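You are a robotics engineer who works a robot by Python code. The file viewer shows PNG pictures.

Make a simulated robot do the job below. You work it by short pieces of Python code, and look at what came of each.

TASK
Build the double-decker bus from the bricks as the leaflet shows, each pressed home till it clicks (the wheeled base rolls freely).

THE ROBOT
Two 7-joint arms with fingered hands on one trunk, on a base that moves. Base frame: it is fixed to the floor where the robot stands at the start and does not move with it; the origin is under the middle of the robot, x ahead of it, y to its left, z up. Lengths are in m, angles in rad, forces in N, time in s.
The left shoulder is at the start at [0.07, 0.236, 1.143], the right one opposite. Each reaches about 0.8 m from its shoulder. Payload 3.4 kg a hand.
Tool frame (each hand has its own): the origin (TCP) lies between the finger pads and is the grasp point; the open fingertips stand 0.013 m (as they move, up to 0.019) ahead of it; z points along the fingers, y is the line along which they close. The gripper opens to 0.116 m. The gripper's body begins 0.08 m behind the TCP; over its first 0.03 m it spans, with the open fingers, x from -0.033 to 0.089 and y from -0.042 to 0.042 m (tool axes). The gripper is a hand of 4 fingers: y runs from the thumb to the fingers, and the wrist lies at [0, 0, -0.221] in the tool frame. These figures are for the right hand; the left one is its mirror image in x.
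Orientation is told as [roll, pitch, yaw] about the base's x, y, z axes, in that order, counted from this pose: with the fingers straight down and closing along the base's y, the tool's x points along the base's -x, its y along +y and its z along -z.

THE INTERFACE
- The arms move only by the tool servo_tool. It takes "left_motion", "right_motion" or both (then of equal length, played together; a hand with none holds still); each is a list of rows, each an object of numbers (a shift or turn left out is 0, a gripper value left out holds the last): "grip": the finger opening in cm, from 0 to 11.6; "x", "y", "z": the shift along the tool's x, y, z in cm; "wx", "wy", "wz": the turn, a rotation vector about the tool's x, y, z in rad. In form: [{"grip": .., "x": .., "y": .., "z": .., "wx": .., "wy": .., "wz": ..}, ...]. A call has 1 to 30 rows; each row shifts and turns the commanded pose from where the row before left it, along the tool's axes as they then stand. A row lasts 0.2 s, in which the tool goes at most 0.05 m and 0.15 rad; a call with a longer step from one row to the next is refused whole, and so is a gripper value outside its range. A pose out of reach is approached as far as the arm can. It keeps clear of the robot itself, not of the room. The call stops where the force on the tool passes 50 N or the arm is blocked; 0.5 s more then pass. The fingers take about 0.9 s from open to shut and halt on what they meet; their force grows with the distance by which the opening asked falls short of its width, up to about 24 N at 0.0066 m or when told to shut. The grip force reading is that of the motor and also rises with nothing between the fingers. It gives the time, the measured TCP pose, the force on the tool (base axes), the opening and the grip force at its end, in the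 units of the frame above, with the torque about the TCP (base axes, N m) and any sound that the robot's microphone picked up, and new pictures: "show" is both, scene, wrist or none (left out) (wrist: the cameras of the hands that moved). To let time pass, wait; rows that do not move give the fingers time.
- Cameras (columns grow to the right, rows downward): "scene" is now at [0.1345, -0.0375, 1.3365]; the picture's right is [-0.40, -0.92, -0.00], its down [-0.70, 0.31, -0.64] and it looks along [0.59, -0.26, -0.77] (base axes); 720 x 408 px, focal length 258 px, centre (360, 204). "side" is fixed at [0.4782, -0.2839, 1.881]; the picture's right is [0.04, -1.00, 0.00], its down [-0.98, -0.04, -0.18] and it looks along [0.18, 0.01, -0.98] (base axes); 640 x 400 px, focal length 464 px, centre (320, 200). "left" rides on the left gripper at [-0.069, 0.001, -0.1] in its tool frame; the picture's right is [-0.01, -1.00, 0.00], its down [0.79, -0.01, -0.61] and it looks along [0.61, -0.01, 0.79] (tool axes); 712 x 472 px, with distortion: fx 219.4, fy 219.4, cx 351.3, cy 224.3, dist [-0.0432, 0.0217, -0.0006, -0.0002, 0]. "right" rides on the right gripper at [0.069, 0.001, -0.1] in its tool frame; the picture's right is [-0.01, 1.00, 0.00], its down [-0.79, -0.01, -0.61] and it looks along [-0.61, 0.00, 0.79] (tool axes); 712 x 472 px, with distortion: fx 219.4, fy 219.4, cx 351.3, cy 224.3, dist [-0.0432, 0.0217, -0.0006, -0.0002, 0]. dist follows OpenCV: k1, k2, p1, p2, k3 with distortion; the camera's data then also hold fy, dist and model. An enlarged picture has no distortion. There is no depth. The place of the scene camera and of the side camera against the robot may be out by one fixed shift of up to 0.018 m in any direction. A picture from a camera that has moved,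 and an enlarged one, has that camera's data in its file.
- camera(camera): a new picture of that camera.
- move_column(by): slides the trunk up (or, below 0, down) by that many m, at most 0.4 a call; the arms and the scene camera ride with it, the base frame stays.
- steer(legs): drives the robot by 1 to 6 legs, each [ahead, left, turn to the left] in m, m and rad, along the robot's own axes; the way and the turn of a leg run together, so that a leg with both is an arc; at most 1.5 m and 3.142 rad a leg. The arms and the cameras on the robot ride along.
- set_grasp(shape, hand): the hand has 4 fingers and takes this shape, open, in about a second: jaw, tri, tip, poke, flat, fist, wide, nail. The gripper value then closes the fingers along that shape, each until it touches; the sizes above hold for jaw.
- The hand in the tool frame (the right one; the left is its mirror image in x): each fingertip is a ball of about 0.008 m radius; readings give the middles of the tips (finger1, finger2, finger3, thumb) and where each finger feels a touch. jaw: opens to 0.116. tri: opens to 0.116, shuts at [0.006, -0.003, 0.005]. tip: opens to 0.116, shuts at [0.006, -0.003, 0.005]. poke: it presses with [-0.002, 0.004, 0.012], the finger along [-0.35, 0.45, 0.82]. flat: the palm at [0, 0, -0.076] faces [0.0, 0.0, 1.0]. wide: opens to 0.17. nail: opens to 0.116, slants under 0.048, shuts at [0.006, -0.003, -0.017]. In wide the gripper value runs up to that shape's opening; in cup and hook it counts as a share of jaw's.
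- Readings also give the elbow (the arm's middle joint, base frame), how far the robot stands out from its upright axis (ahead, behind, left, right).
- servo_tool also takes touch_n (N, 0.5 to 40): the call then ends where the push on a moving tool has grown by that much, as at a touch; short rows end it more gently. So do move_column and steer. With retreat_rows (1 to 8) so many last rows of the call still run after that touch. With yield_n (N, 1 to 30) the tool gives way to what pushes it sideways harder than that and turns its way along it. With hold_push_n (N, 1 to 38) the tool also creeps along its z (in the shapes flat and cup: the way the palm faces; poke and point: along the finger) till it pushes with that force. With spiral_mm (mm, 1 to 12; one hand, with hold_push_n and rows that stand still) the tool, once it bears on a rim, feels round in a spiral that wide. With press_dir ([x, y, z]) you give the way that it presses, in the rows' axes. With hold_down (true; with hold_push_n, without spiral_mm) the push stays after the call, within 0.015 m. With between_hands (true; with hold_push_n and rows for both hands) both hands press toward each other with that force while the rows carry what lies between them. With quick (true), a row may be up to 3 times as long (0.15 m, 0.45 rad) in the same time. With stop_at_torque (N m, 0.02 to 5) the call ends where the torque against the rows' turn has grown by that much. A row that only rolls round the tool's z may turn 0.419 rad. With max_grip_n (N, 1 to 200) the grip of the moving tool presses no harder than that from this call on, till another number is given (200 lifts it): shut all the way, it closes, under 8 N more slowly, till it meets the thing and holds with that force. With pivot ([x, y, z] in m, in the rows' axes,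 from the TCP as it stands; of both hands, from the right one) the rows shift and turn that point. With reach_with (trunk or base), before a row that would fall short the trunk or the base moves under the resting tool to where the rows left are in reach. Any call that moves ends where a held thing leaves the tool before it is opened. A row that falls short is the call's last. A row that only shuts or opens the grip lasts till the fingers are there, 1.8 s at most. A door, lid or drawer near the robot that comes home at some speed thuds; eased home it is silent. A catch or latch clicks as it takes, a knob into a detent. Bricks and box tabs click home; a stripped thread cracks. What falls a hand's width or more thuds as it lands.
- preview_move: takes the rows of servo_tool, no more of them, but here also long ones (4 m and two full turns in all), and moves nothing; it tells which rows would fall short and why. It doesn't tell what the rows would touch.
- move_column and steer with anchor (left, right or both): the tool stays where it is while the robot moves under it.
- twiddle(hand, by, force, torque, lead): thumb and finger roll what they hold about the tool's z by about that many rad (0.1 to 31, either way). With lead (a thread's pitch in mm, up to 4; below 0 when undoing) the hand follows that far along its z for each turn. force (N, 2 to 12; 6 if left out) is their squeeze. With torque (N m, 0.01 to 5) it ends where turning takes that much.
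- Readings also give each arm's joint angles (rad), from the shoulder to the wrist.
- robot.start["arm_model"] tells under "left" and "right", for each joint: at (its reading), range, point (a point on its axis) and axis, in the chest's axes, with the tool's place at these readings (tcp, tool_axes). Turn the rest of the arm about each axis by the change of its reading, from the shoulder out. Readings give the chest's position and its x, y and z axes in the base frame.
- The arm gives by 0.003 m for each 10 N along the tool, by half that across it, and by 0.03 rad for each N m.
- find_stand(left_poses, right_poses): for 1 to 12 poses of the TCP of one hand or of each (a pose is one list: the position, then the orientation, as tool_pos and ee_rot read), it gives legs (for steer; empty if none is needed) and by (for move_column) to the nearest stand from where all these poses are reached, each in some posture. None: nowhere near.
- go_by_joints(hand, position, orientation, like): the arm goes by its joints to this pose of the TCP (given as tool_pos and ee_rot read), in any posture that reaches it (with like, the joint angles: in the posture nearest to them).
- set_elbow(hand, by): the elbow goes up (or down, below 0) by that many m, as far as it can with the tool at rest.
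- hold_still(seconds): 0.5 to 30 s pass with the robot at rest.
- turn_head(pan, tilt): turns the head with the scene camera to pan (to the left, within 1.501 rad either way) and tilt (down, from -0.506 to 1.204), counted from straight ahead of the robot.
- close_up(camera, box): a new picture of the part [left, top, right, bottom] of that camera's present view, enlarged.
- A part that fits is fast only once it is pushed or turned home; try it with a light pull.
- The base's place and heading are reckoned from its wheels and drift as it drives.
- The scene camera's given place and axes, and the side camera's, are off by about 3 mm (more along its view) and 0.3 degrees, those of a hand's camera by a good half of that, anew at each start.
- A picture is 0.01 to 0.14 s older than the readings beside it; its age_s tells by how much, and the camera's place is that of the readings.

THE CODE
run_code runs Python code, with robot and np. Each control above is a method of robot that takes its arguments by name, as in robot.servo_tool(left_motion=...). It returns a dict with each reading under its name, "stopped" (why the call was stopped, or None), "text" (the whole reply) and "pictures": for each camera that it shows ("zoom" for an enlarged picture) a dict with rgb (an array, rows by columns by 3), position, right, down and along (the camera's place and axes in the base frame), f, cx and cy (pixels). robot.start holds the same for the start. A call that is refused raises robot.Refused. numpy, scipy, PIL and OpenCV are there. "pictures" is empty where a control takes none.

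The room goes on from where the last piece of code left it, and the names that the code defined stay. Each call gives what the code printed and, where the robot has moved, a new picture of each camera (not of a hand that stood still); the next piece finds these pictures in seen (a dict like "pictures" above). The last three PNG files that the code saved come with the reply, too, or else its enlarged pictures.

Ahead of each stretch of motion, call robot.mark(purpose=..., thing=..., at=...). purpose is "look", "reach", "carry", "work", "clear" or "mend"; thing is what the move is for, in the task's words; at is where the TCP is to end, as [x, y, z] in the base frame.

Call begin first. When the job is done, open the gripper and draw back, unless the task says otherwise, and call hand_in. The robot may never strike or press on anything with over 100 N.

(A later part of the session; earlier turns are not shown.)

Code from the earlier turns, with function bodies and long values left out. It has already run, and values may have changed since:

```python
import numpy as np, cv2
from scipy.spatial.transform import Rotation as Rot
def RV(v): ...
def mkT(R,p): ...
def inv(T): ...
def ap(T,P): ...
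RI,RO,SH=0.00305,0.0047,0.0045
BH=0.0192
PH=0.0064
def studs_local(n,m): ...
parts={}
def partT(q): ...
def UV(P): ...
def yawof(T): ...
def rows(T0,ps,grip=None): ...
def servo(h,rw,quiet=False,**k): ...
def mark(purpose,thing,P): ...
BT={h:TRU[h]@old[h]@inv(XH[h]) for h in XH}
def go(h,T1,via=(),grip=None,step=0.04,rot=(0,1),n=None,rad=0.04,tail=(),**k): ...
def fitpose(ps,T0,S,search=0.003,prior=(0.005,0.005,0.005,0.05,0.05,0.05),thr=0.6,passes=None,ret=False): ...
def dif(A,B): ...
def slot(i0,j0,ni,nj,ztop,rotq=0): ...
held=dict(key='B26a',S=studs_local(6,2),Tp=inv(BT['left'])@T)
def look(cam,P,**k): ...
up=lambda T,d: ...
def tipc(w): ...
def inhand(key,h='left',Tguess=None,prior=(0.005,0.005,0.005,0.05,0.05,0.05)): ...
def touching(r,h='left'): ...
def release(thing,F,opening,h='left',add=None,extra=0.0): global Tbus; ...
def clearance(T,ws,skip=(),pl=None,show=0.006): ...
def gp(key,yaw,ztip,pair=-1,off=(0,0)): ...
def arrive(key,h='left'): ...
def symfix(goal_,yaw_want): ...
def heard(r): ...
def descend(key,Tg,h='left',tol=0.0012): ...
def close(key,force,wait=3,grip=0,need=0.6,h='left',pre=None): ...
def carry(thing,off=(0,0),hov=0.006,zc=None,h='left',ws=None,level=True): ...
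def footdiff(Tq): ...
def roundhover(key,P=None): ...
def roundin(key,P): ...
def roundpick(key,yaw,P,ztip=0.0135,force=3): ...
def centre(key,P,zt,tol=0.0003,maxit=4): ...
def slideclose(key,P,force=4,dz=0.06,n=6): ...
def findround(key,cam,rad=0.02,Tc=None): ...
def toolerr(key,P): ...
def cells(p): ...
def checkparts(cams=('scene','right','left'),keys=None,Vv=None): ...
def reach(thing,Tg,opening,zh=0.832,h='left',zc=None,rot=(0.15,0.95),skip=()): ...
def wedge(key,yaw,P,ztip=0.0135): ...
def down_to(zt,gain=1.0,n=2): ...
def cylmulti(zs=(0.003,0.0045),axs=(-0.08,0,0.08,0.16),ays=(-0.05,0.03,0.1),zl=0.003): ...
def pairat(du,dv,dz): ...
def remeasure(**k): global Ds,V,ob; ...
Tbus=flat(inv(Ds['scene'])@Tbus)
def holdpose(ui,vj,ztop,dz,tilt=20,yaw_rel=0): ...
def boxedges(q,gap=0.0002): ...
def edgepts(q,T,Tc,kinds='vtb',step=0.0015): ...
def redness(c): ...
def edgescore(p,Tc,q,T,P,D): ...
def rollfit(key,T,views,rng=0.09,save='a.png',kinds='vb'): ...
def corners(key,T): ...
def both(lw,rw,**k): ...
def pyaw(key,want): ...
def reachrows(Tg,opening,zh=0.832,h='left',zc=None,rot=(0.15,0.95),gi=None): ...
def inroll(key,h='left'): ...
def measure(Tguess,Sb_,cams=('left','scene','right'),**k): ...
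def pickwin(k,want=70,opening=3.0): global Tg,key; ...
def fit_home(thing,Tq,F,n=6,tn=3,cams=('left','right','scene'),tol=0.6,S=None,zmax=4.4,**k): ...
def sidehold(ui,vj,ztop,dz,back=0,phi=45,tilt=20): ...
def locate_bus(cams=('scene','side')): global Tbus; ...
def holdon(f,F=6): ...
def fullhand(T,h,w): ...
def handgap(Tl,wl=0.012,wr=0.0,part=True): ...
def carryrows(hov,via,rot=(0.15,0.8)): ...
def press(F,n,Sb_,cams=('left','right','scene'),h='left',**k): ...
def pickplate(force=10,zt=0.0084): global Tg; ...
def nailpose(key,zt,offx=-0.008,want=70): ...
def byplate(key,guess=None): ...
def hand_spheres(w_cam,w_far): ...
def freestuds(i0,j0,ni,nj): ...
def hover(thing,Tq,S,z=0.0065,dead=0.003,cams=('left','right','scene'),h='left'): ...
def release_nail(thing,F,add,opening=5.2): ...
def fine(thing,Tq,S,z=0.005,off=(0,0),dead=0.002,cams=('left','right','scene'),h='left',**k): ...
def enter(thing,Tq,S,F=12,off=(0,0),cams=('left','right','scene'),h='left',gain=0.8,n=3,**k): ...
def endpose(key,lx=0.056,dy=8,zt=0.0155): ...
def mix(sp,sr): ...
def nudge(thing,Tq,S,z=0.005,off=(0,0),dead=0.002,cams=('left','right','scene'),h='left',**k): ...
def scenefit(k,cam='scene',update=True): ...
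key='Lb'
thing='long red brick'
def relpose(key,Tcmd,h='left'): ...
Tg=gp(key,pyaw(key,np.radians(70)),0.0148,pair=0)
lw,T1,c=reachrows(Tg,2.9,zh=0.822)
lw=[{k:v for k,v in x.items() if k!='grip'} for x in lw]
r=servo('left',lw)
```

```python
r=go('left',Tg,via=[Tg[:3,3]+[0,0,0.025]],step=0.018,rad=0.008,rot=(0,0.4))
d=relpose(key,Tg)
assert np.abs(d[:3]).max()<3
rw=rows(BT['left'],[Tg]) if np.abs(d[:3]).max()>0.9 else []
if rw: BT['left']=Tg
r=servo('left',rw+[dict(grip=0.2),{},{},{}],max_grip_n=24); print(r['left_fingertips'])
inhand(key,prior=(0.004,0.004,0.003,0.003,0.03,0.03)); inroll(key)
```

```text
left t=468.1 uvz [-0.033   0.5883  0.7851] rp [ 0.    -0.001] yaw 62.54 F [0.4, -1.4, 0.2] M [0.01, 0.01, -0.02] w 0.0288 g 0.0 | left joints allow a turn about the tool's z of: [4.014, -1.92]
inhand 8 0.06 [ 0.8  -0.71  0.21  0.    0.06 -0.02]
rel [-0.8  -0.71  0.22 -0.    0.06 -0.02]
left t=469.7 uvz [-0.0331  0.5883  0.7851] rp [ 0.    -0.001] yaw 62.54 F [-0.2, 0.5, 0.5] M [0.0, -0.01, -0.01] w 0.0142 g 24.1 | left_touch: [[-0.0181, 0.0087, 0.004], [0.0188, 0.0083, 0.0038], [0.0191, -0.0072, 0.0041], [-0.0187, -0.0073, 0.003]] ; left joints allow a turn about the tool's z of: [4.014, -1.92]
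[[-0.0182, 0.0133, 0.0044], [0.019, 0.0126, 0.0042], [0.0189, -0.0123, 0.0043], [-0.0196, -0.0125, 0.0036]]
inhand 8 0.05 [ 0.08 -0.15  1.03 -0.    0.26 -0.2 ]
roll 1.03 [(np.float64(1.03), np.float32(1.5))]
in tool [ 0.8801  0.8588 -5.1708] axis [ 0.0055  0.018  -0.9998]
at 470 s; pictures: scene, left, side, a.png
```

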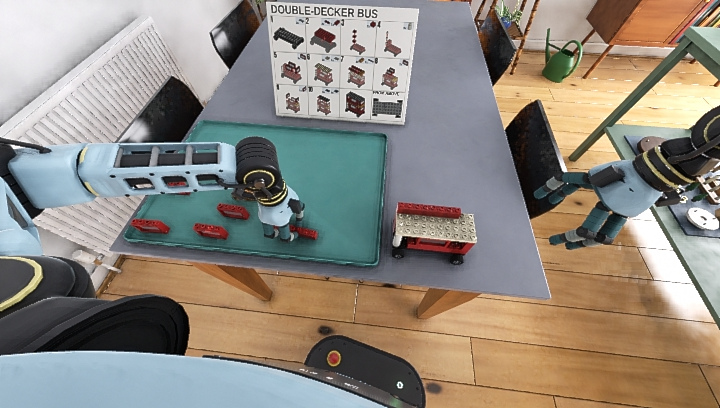

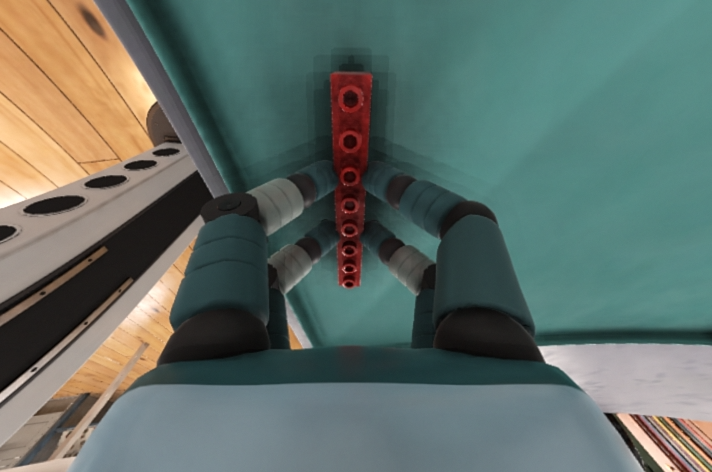

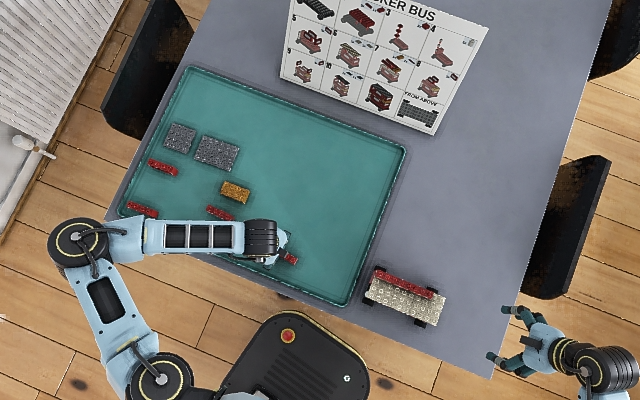

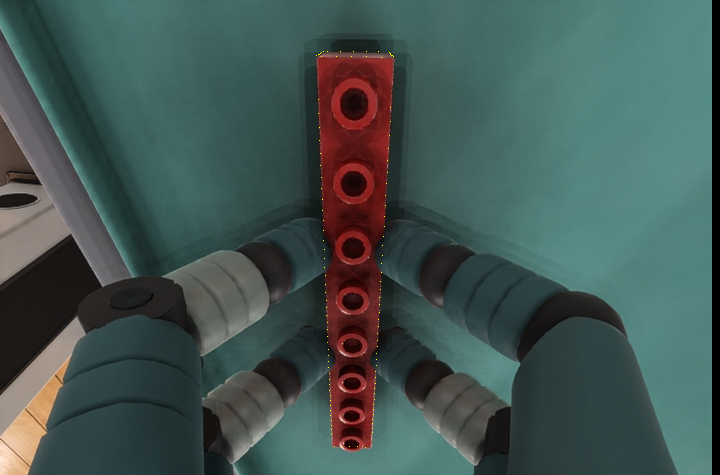

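```python
goal=symfix(slot(0,0,8,1,4*BH+PH),np.radians(70))
Tp_=carry(thing,(0,0),hov=0.005,level=False)
S=freestuds(0,0,8,1)
Tq=measure(Tp_,S,cams=('left','right','scene')); d=footdiff(Tq)
if np.abs(d[:2]).max()<4 and np.abs(d[3:]).max()<4:
    Tq,d=fine(thing,Tq,S,z=0.0054,dead=0.002); print(d)
```

```text
tilt [-1.03  0.31  0.  ]
path clearance (np.float64(0.005990826320300029), '@C46', 10, 11)
left t=472.8 uvz [0.273  0.5749 0.8842] rp [0.017 0.003] yaw 70.27 F [-0.1, 0.0, 0.3] M [0.02, -0.01, 0.0] w 0.0143 g 24.4 | left_touch: [[-0.0185, 0.0078, 0.0043], [0.0187, 0.0074, 0.0045], [0.0192, -0.0074, 0.0041], [-0.0191, -0.0072, 0.0038]] ; left joints allow a turn about the tool's z of: [4.538, -1.396]
 left/b n=15 e=0.34 left/p n=8 e=0.12 right/b n=29 e=0.26 right/p n=8 e=0.08 scene/b n=10 e=0.11 scene/p n=5 e=0.11  sd [0.05 0.04 0.05 2.85 0.05 0.03]
rel(bus axes) [ 1.19 -0.96  9.37 -0.   -0.04  0.16]
roll 1.6 [(np.float64(4.7), np.float32(0.5)), (np.float64(0.23), np.float32(7.1)), (np.float64(1.83), np.float32(10.8))]
FOOT (bus axes) [ 1.2073 -0.3014  9.38  ] rot [ 1.6043 -0.0357  0.1578]
[-0.6, 0.8, 0.3] None
 left/b n=18 e=0.46 left/p n=8 e=0.16 right/b n=28 e=0.25 right/p n=8 e=0.14 scene/b n=10 e=0.12 scene/p n=5 e=0.10  sd [0.04 0.04 0.05 2.85 0.05 0.03]
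rel(bus axes) [-0.62 -0.5   5.92 -0.   -0.19 -0.11]
roll -0.8 [(np.float64(-2.06), np.float32(1.9)), (np.float64(-1.6), np.float32(6.3)), (np.float64(-0.46), np.float32(10.1))]
FOOT (bus axes) [-0.5389 -0.8366  5.9199] rot [-0.8021 -0.1849 -0.1082]
[-0.54 -0.84  5.92 -0.8  -0.18 -0.11]
at 475 s; pictures: scene, left, side, a.png
```

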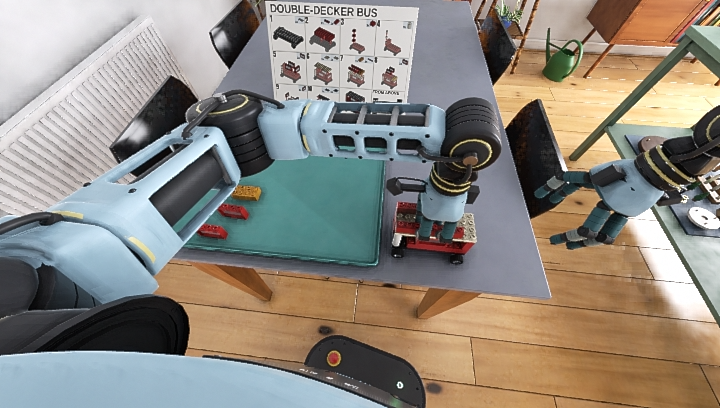

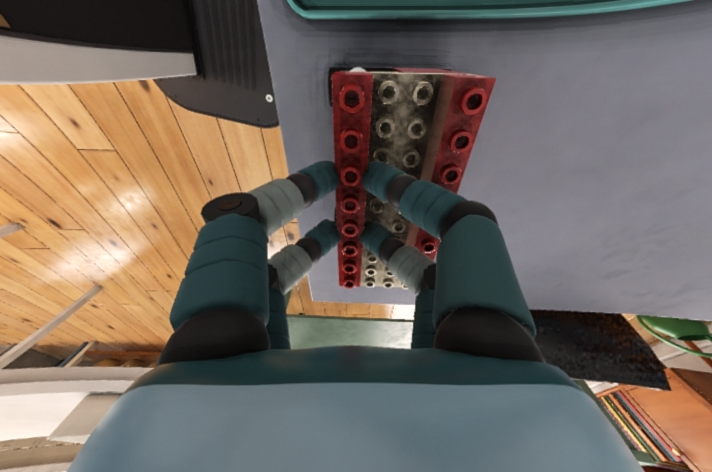

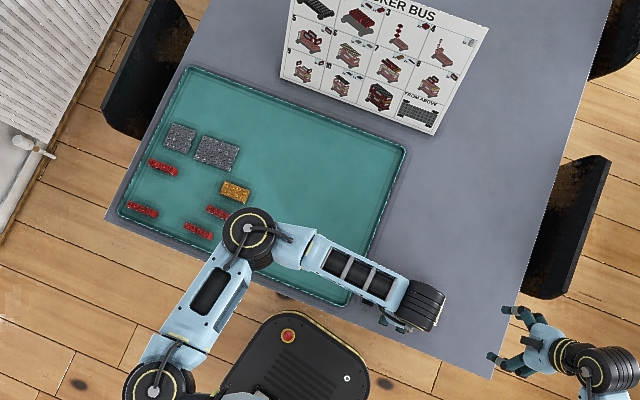

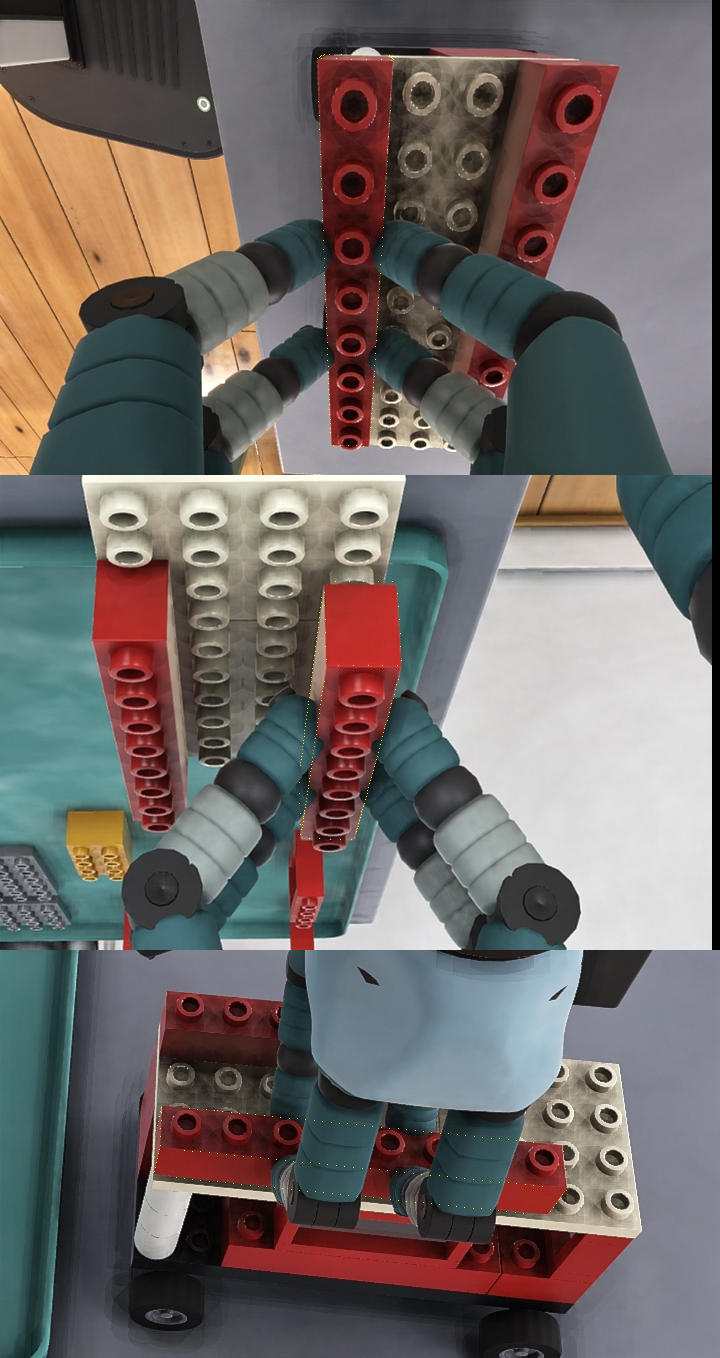

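```python
def addroll(Tq,deg,axis=0):
    a=Tbus[:3,axis]*np.radians(deg); T=Tq.copy(); T[:3,:3]=RV(a)@Tq[:3,:3]; return T
Tq=addroll(Tq,-0.9); print(footdiff(Tq))
Tq,d=nudge(thing,Tq,S,z=0.0052)
```

```text
[-0.54 -1.21  5.93 -1.7  -0.19 -0.11]
[0.9, 0.3, 0.0] None
 left/b n=18 e=0.51 left/p n=8 e=0.21 right/b n=28 e=0.29 right/p n=8 e=0.14 scene/b n=9 e=0.13 scene/p n=5 e=0.14  sd [0.04 0.04 0.05 2.85 0.05 0.03]
rel(bus axes) [-0.63  0.5   5.31  0.    0.03 -0.07]
roll 0.46 [(np.float64(-0.57), np.float32(1.5)), (np.float64(-0.11), np.float32(6.3)), (np.float64(1.49), np.float32(9.8))]
FOOT (bus axes) [-0.6453  0.6939  5.3127] rot [ 0.4584  0.0253 -0.0714]
at 475 s; pictures: scene, side, a.png
```

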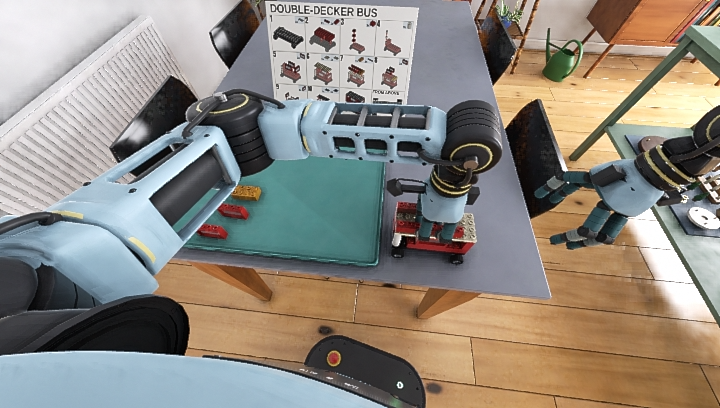

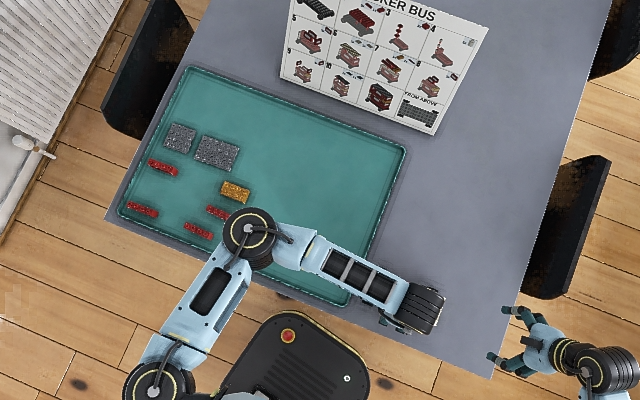

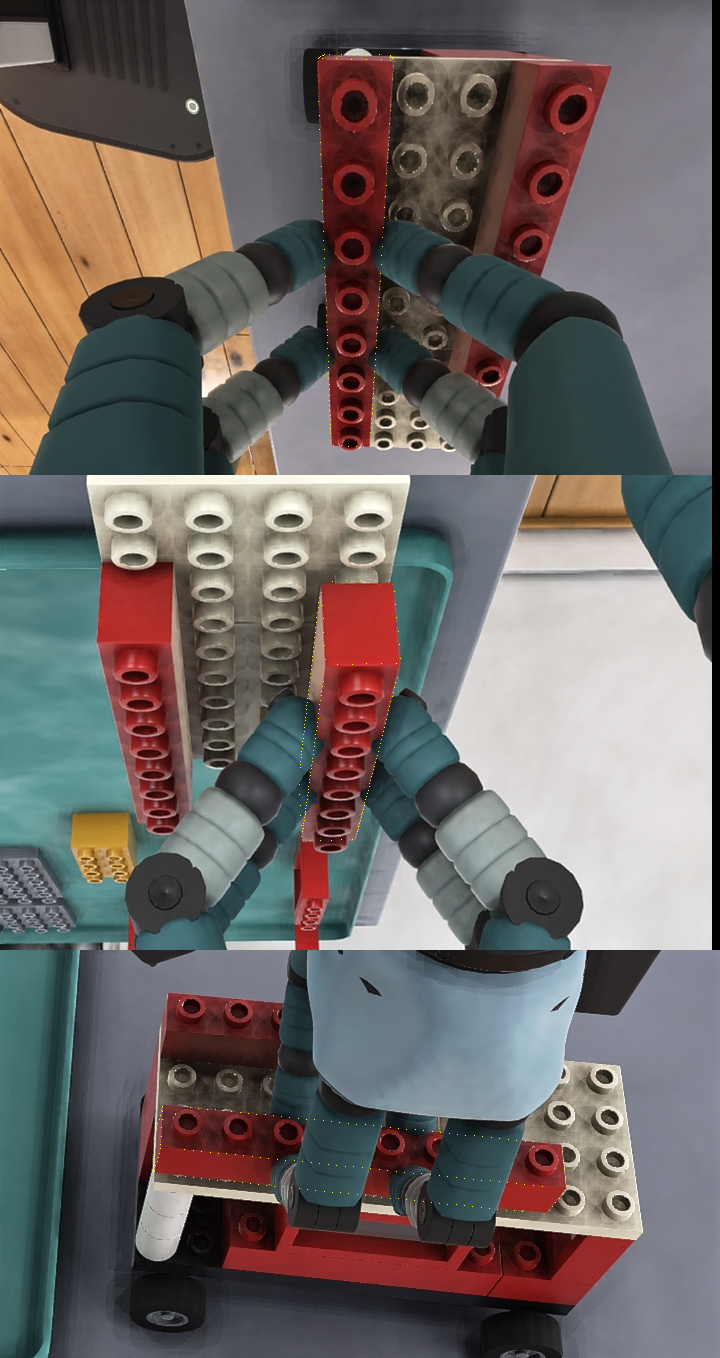

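```python
Tq=addroll(Tq,-0.55); print(footdiff(Tq))
Tq,d,r=enter(thing,Tq,S,F=10,gain=1.0); print(d)
if d[2]<3.55 and np.abs(d[:2]).max()<0.7:
    Tq,d,r=press(31,7,S); print(d,heard(r),r['left_fingertips'])
```

```text
[-0.65  0.47  5.31 -0.09  0.03 -0.07]
left t=476.4 uvz [0.2743 0.5727 0.8781] rp [0.016 0.003] yaw 70.33 F [0.7, -0.2, 12.2] M [-0.02, -0.04, 0.01] w 0.014 g 24.2 | left_touch: [[-0.0197, 0.0079, 0.0039], [0.019, 0.0082, 0.0043], [0.019, -0.0068, 0.0042], [-0.0192, -0.0086, 0.0036]] ; left joints allow a turn about the tool's z of: [4.538, -1.396]
 left/b n=17 e=0.51 left/p n=8 e=0.23 right/b n=26 e=0.23 right/p n=8 e=0.10 scene/b n=11 e=0.09 scene/p n=5 e=0.09  sd [0.04 0.04 0.05 2.85 0.05 0.03]
rel(bus axes) [-0.11 -0.25  3.12  0.   -0.08 -0.05]
roll -0.57 [(np.float64(-2.18), np.float32(1.4)), (np.float64(-0.11), np.float32(6.2)), (np.float64(1.38), np.float32(5.3))]
FOOT (bus axes) [-0.0769 -0.4864  3.1209] rot [-0.573  -0.0765 -0.0479]
[-0.08 -0.49  3.12 -0.57 -0.08 -0.05]
left t=478.2 uvz [0.2736 0.575  0.8744] rp [0.017 0.007] yaw 70.04 F [0.9, -0.3, 30.3] M [0.03, 0.01, 0.0] w 0.0153 g 24.1 | left_touch: [[-0.0193, 0.0077, 0.0034], [0.0188, 0.0086, 0.0033], [0.0194, -0.0072, 0.0029], [-0.0195, -0.0068, 0.0033]] ; left joints allow a turn about the tool's z of: [4.538, -1.571] ; heard: click
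 left/b n=17 e=0.47 left/p n=8 e=0.17 right/b n=23 e=0.30 right/p n=8 e=0.17 scene/b n=11 e=0.11 scene/p n=5 e=0.10  sd [0.04 0.04 0.05 2.85 0.06 0.03]
rel(bus axes) [-0.08 -0.03  0.    0.   -0.07 -0.06]
roll 0.0 [(np.float64(-0.8), np.float32(2.5)), (np.float64(-0.46), np.float32(6.0)), (np.float64(1.6), np.float32(11.9))]
FOOT (bus axes) [-0.0511 -0.0326  0.001 ] rot [ 0.     -0.0681 -0.057 ]
[-0.05 -0.03  0.    0.   -0.07 -0.06] ['heard: click'] [[-0.0182, 0.0133, 0.0044], [0.0182, 0.0128, 0.0025], [0.0192, -0.0112, 0.0035], [-0.0196, -0.0125, 0.0036]]
at 478 s; pictures: scene, left, side, a.png
```

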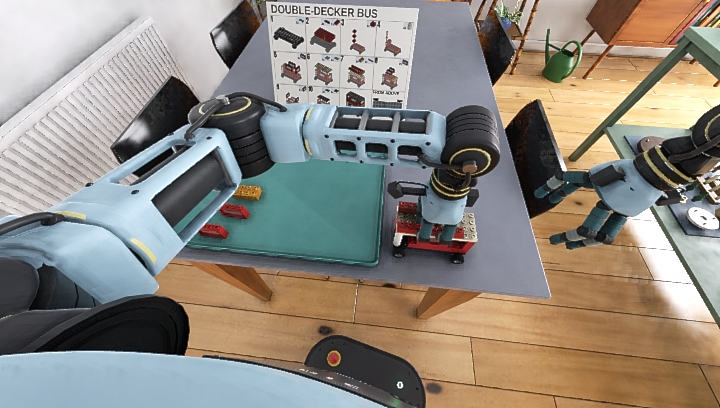

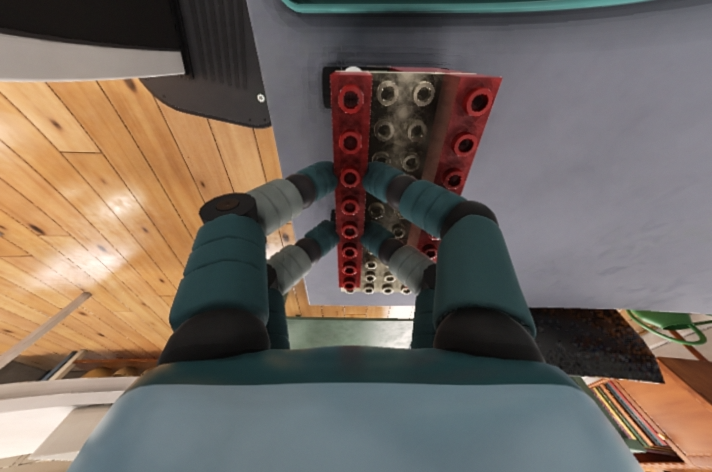

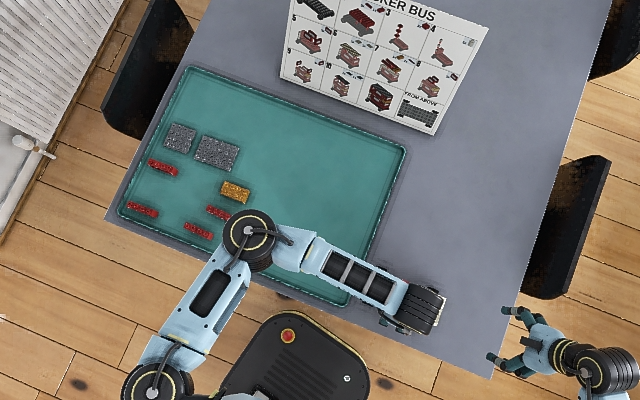

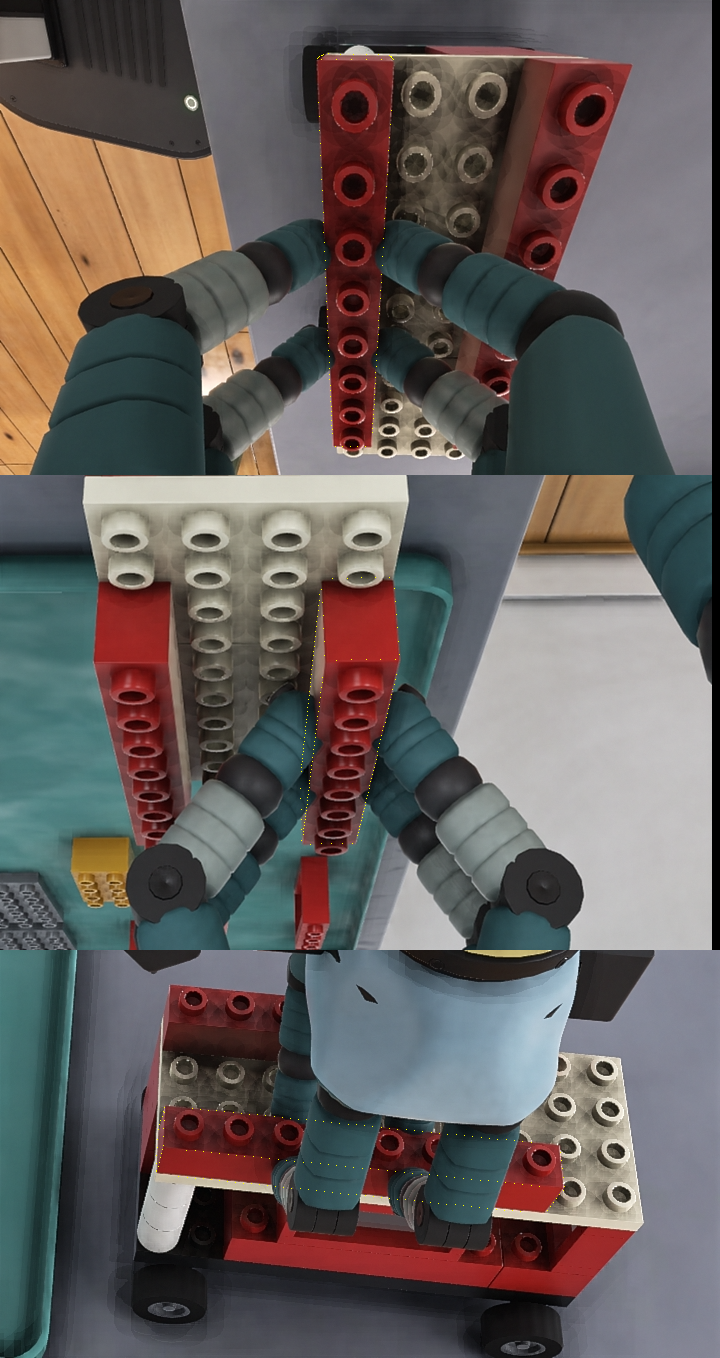

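```python
ok=release(thing,30.3,2.6,add=('Lb',0,0,8,1,3*BH+PH,4*BH+PH))
key='Y24'; thing='yellow brick'
yw=pyaw(key,np.radians(70))-np.pi/2; print(np.degrees(yw))
Tg=gp(key,yw,0.0145,pair=-1)
print(clearance(Tg,[(0.078,0.078),(0.062,0.04),(0.062,0.0)],skip=[key],show=0.015), UV(Tg[:3,3]))
lw,T1,c=reachrows(Tg,7.8,zh=0.84); print(c,len(lw))
print(robot.preview_move(left_motion=lw)['text'])
```

```text
left t=479.7 uvz [0.2727 0.5754 0.873 ] rp [0.02  0.001] yaw 70.22 F [-0.3, 1.1, -0.1] M [-0.01, 0.01, -0.05] w 0.0244 g 0.0 | left_touch: [-, -, [0.0232, -0.0178, 0.0129], -] ; left joints allow a turn about the tool's z of: [4.538, -1.396]
[[-0.0189, 0.018, 0.0042], [0.0191, 0.0179, 0.0038], [0.0192, -0.0171, 0.0028], [-0.0195, -0.0173, 0.0027]]
NOT FREE
-19.42289695468925
{'f2-W2': 5.6, 'f3-W2': 9.3} [-0.1694  0.6578  0.785 ]
path 16 [(np.float64(9.8), '@Lb', 0, 7), (np.float64(26.9), 'W2', 10, 11)]
0.009803562351716717 16
every row is in reach
left fingertips at the last pose, as now bent (base frame): [[0.7, -0.053, 0.836], [0.664, -0.04, 0.836], [0.652, -0.073, 0.837], [0.688, -0.086, 0.837]]
at 480 s; pictures: scene, left, side
```

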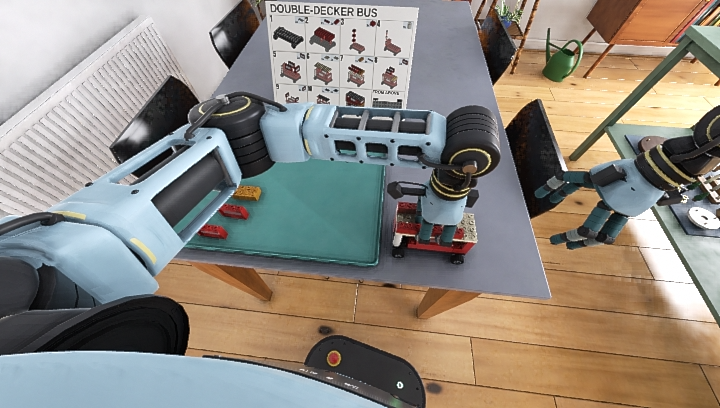

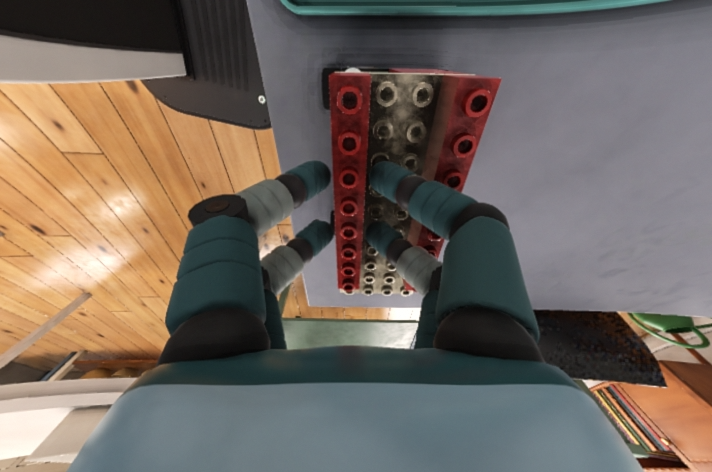

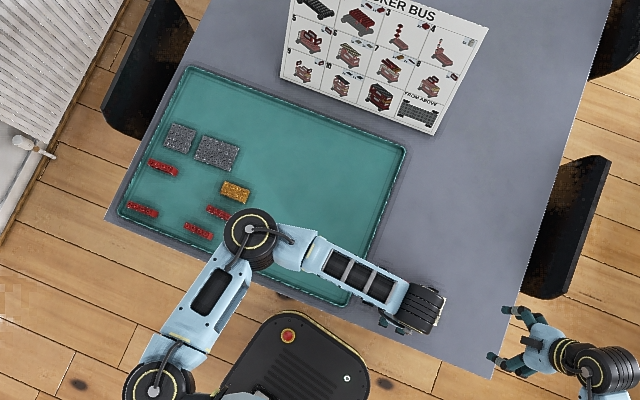

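```python
mark('clear','long red brick',BT['left'][:3,3]+[0,0,0.025])
r=servo('left',rows(BT['left'],[up(BT['left'],0.008),up(BT['left'],0.025)])); BT['left']=up(BT['left'],0.025)
assert not touching(r,'left') and abs(r['left_ft_force'][2])<2
lw,T1,c=reachrows(Tg,7.8,zh=0.838,zc=0.925); assert c>0.003
mark('reach',thing,Tg[:3,3])
r=servo('left',lw); BT['left']=T1; assert not r['stopped']
print(arrive(key))
```

```text
left t=480.7 uvz [0.272  0.5744 0.8969] rp [ 0.016 -0.001] yaw 70.22 F [-0.2, -0.4, 0.4] M [0.02, 0.04, 0.0] w 0.0255 g 0.0 | left joints allow a turn about the tool's z of: [4.538, -1.396]
path 16 [(np.float64(22.3), '@Lb', 2, 7), (np.float64(25.3), 'W2', 10, 11)]
left t=485.4 uvz [-0.1715  0.6563  0.8372] rp [-0.002 -0.002] yaw -19.22 F [0.9, -0.3, 0.8] M [0.02, -0.01, 0.04] w 0.077 g 0.0 | left joints allow a turn about the tool's z of: [1.92, -3.84]
left pnp [-0.001  -0.0007 -0.0003 -0.0003  0.0001  0.0002] 21 0.061
arrive [ 2.84  1.78  0.64  0.16 -0.24 -0.3 ]
refit Y24 8 0.07 [-0.03  0.   -0.12 -0.   -0.   -0.01]
bus scene 35 0.09 peak 19.9/17.2 [0.2919 0.5967 0.7975] [1.12 0.05 0.55 0.1  0.03 0.02]
bus side 40 0.11 peak 20.0/17.0 [0.2919 0.5968 0.7977] [ 1.12  0.15  0.8   0.07  0.01 -0.02]
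True
at 485 s; pictures: scene, left, side, 2640_zoom.png, 2642_zoom.png, 2644_zoom.png
```

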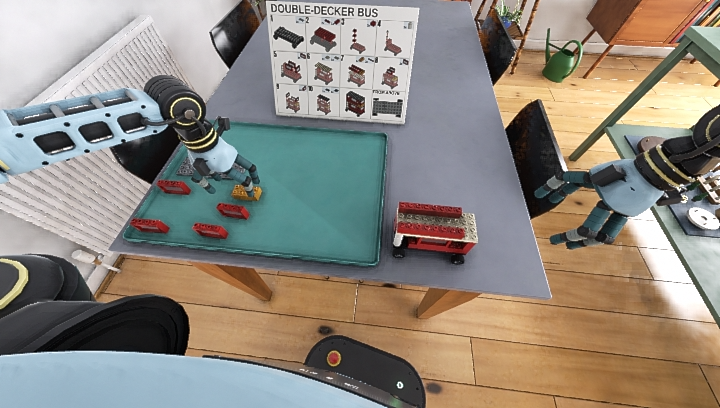

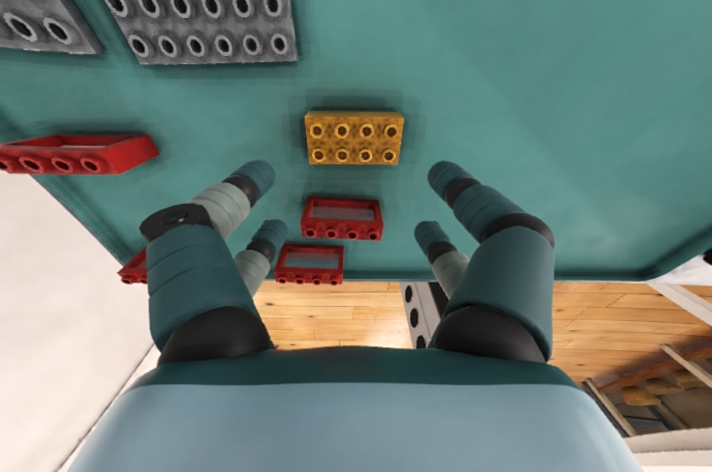

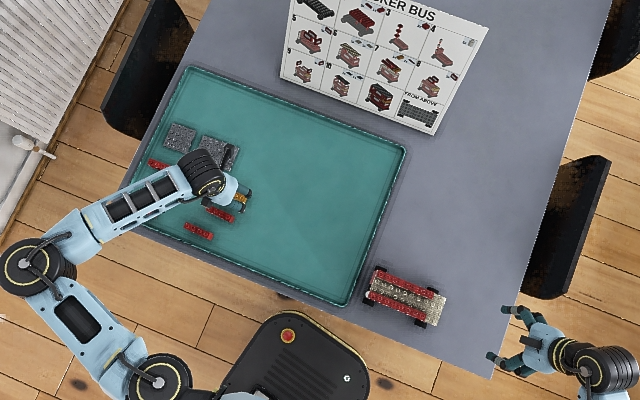

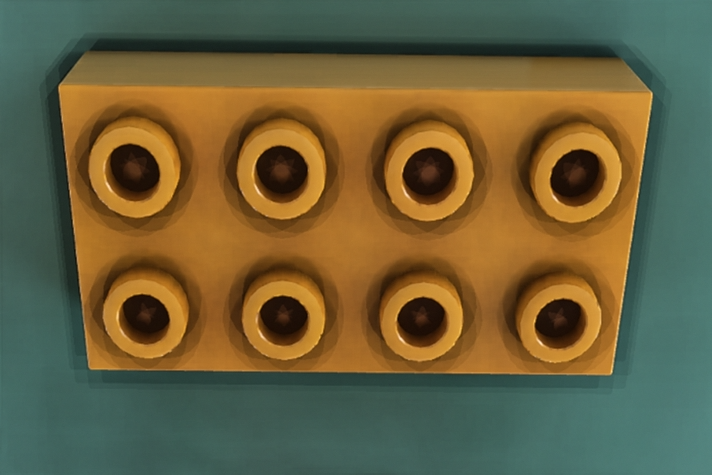

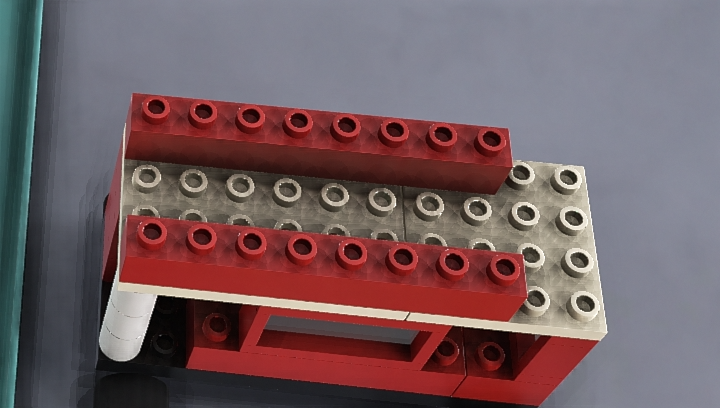

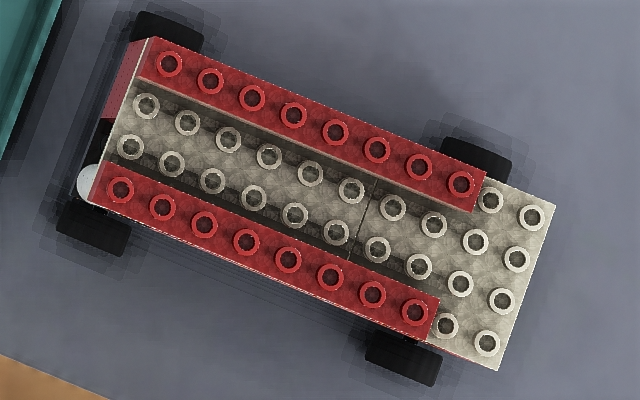

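```python
yw=pyaw(key,np.radians(70))-np.pi/2
Tg=gp(key,yw,0.0135,pair=-1,off=(-0.0004,0))
print(clearance(Tg,[(0.078,0.078),(0.062,0.04),(0.062,0.0)],skip=[key],show=0.015))
d=descend(key,Tg)
pre=Tg if np.abs(d[:3]).max()>0.7 else None
assert np.abs(d[:3]).max()<3
r=close(key,24,wait=4,grip=0,pre=pre); print(held['Tp'][:3,:3].round(3))
```

```text
{'f2-W2': 6.0, 'f3-W2': 9.7}
left t=487.0 uvz [-0.1704  0.6614  0.7844] rp [0.006 0.003] yaw -19.68 F [-1.2, 0.3, 0.2] M [0.0, 0.05, -0.03] w 0.077 g 0.2 | left joints allow a turn about the tool's z of: [1.92, -3.84]
down [-0.78 -1.16 -0.4  -0.26  0.11  0.17]
left t=489.4 uvz [-0.1703  0.6597  0.7848] rp [-0.003  0.002] yaw -19.68 F [-0.4, -0.2, 0.2] M [-0.01, 0.02, 0.02] w 0.0485 g 0.1 | left joints allow a turn about the tool's z of: [1.92, -3.84]
left t=490.5 uvz [-0.1703  0.6597  0.7848] rp [-0.003  0.002] yaw -19.68 F [-1.1, -0.2, 0.4] M [-0.01, 0.02, 0.02] w 0.0376 g 24.0 | left_touch: [[-0.019, 0.0335, 0.0054], -, -, [-0.0195, -0.0307, 0.0035]] ; left joints allow a turn about the tool's z of: [1.92, -3.84]
[[-0.0184, 0.0383, 0.0055], [0.0197, 0.0058, 0.0038], [0.0192, -0.005, 0.004], [-0.0193, -0.0365, 0.0033]]
inhand 8 0.06 [-0.99  0.45 -0.23 -0.44 -0.25  0.22]
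in tool [-0.0191  0.001  -0.005 ]
[[-0.004 -1.    -0.008]
 [-1.     0.004  0.004]
 [-0.004  0.008 -1.   ]]
at 490 s; pictures: scene, left, side, 2651_zoom.png, 2652_zoom.png, 2656_zoom.png
```

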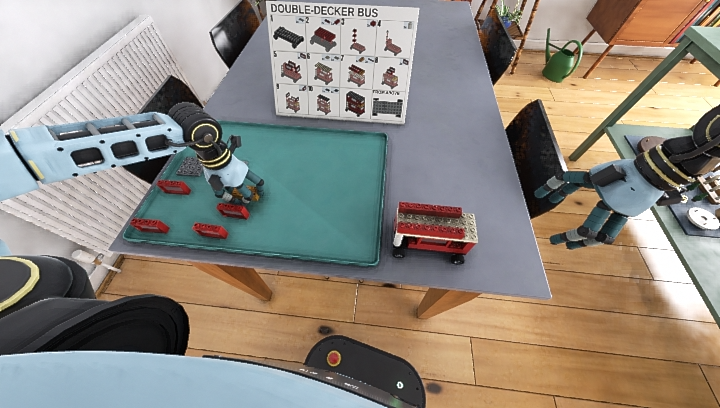

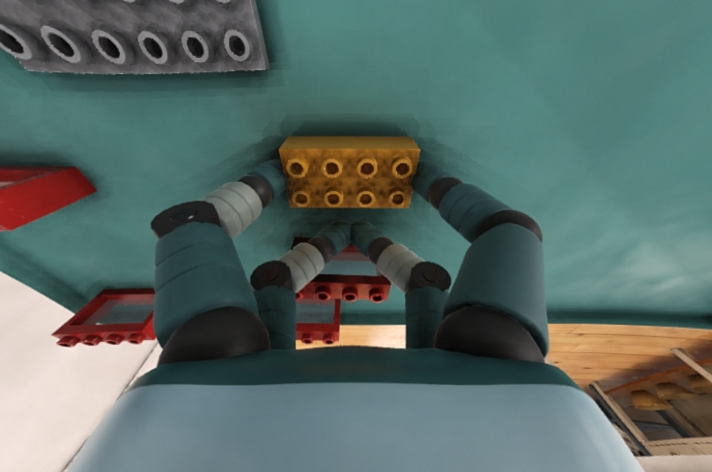

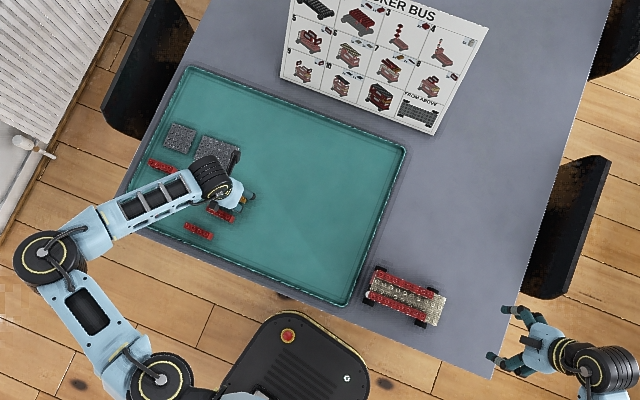

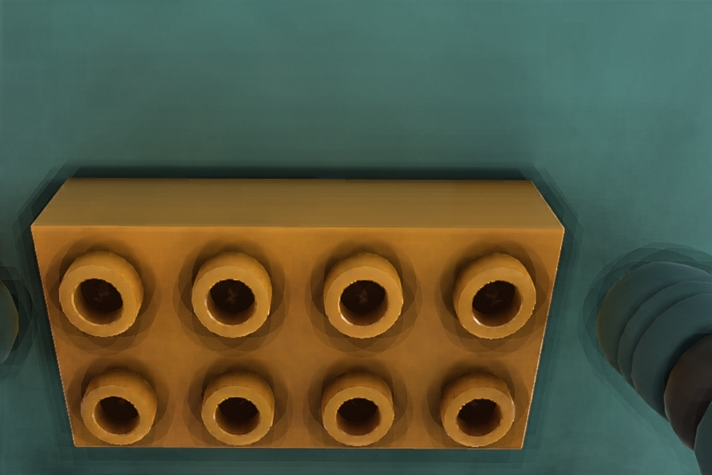

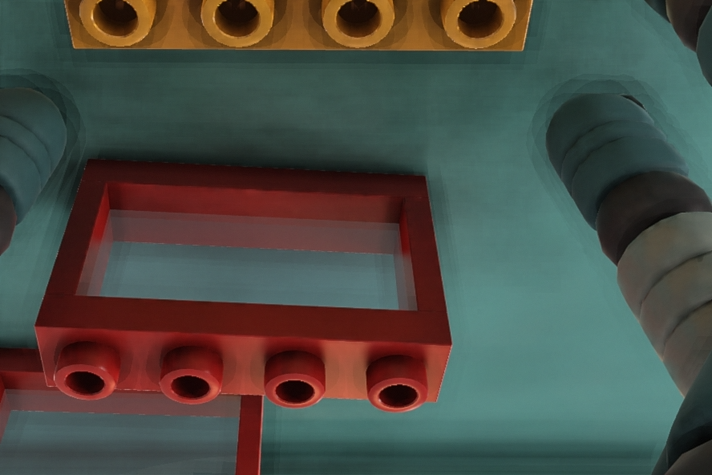

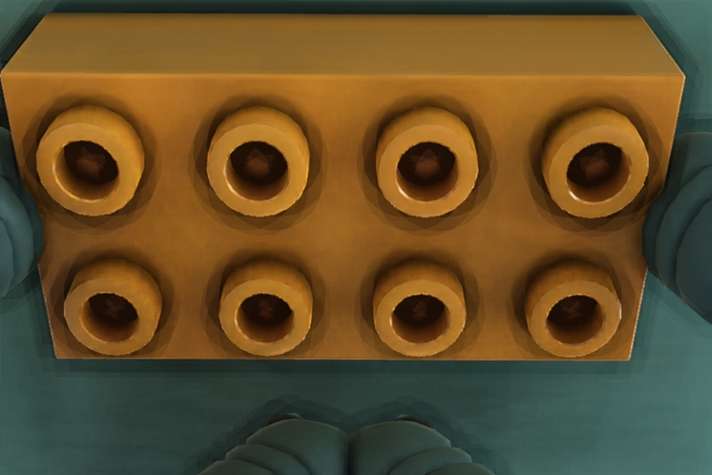

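```python
goal=symfix(slot(8,0,2,4,4*BH+PH,rotq=1),np.radians(70))
Th=Tbus@goal@inv(held['Tp']); print(np.degrees(yawof(Th)),[handgap(up(Th,z)@mkT(np.eye(3),[0.005,0,0]),wl=0.06,wr=0.08) for z in (0.01,0.05)])
Tp_=carry(thing,(0.005,0),hov=0.007,level=False)
S=freestuds(8,0,2,4)
Tq=measure(Tp_,S,cams=('left','right','scene')); print(footdiff(Tq))
```

```text
69.8614489079127 [(np.float64(42.1), array([0.423, 0.598, 1.01 ])), (np.float64(30.5), array([0.423, 0.598, 1.05 ]))]
tilt [-0.25 -0.44 -0.  ]
path clearance (np.float64(0.0049941693541208365), '@Lb', 16, 17)
left t=495.1 uvz [0.3795 0.5981 0.888 ] rp [-0.001 -0.005] yaw 69.81 F [-0.3, -0.5, 0.3] M [-0.05, 0.0, 0.0] w 0.0361 g 23.6 | left_touch: [[-0.0191, 0.0338, 0.0052], -, -, [-0.019, -0.0298, 0.0032]] ; left joints allow a turn about the tool's z of: [4.363, -1.571]
 left/b n=11 e=1.49 left/p n=8 e=0.17 right/b n=18 e=0.13 right/p n=4 e=0.32 scene/b n=21 e=0.22 scene/p n=7 e=0.21  sd [0.05 0.04 0.08 0.21 0.16 0.08]
rel(bus axes) [ 5.6  -1.78 13.64  0.82  0.49  0.1 ]
[-1.44 -5.39 13.65  0.49 -0.82  0.1 ]
at 495 s; pictures: scene, left, side, 2663_zoom.png, 2665_zoom.png, 2667_zoom.png
```

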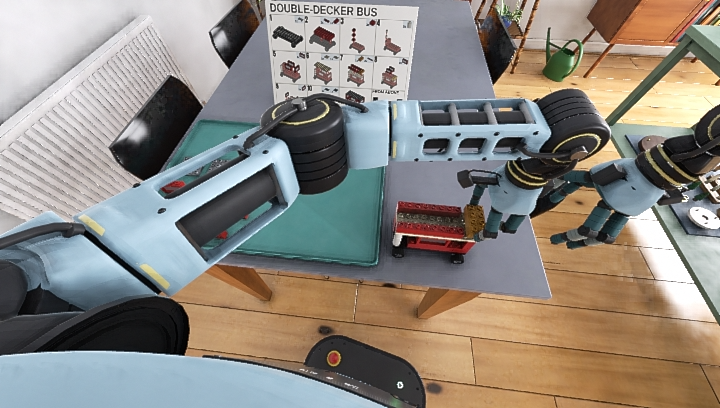

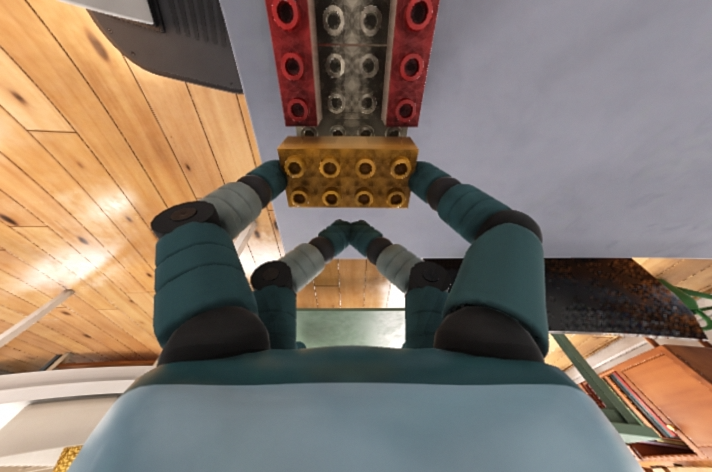

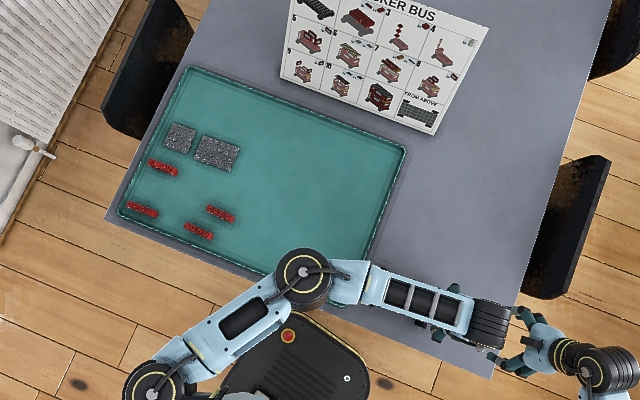

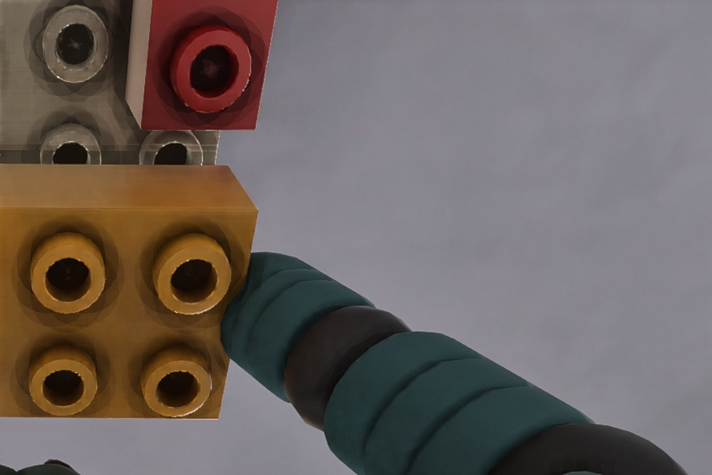

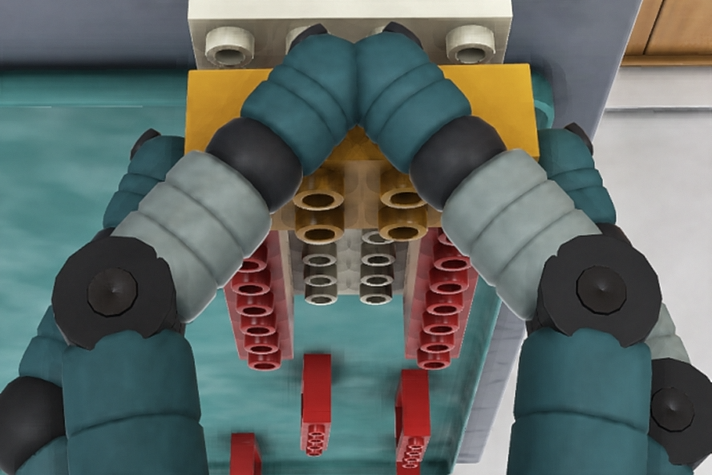

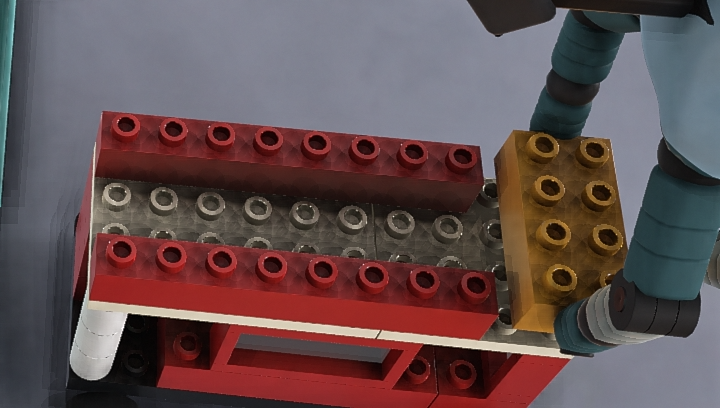

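```python
def footbus(Tq):
    q=parts[held['key']]; B=mkT(np.eye(3),[0,0,-SH-q['h']]); Tg_=Tbus@goal
    return np.r_[((Tq@B)[:3,3]-(Tg_@B)[:3,3])@Tbus[:3,:3]*1000,np.degrees(Rot.from_matrix(Tq[:3,:3]@Tg_[:3,:3].T).as_rotvec()@Tbus[:3,:3])].round(2)
footdiff=footbus
Tq,d=fine(thing,Tq,S,z=0.0054,off=(0.0012,0),dead=0.002); print(d)
```

```text
[0.5, -0.1, 0.1] None
 left/b n=12 e=0.93 left/p n=8 e=0.18 right/b n=22 e=0.13 right/p n=4 e=0.24 scene/b n=21 e=0.19 scene/p n=7 e=0.13  sd [0.04 0.04 0.06 0.21 0.16 0.08]
rel(bus axes) [ 0.47 -1.41  6.15 -0.18 -0.23 -0.  ]
[ 0.56 -1.49  6.15 -0.18 -0.23 -0.  ]
at 496 s; pictures: scene, left, side, 2674_zoom.png, 2676_zoom.png, 2678_zoom.png
```

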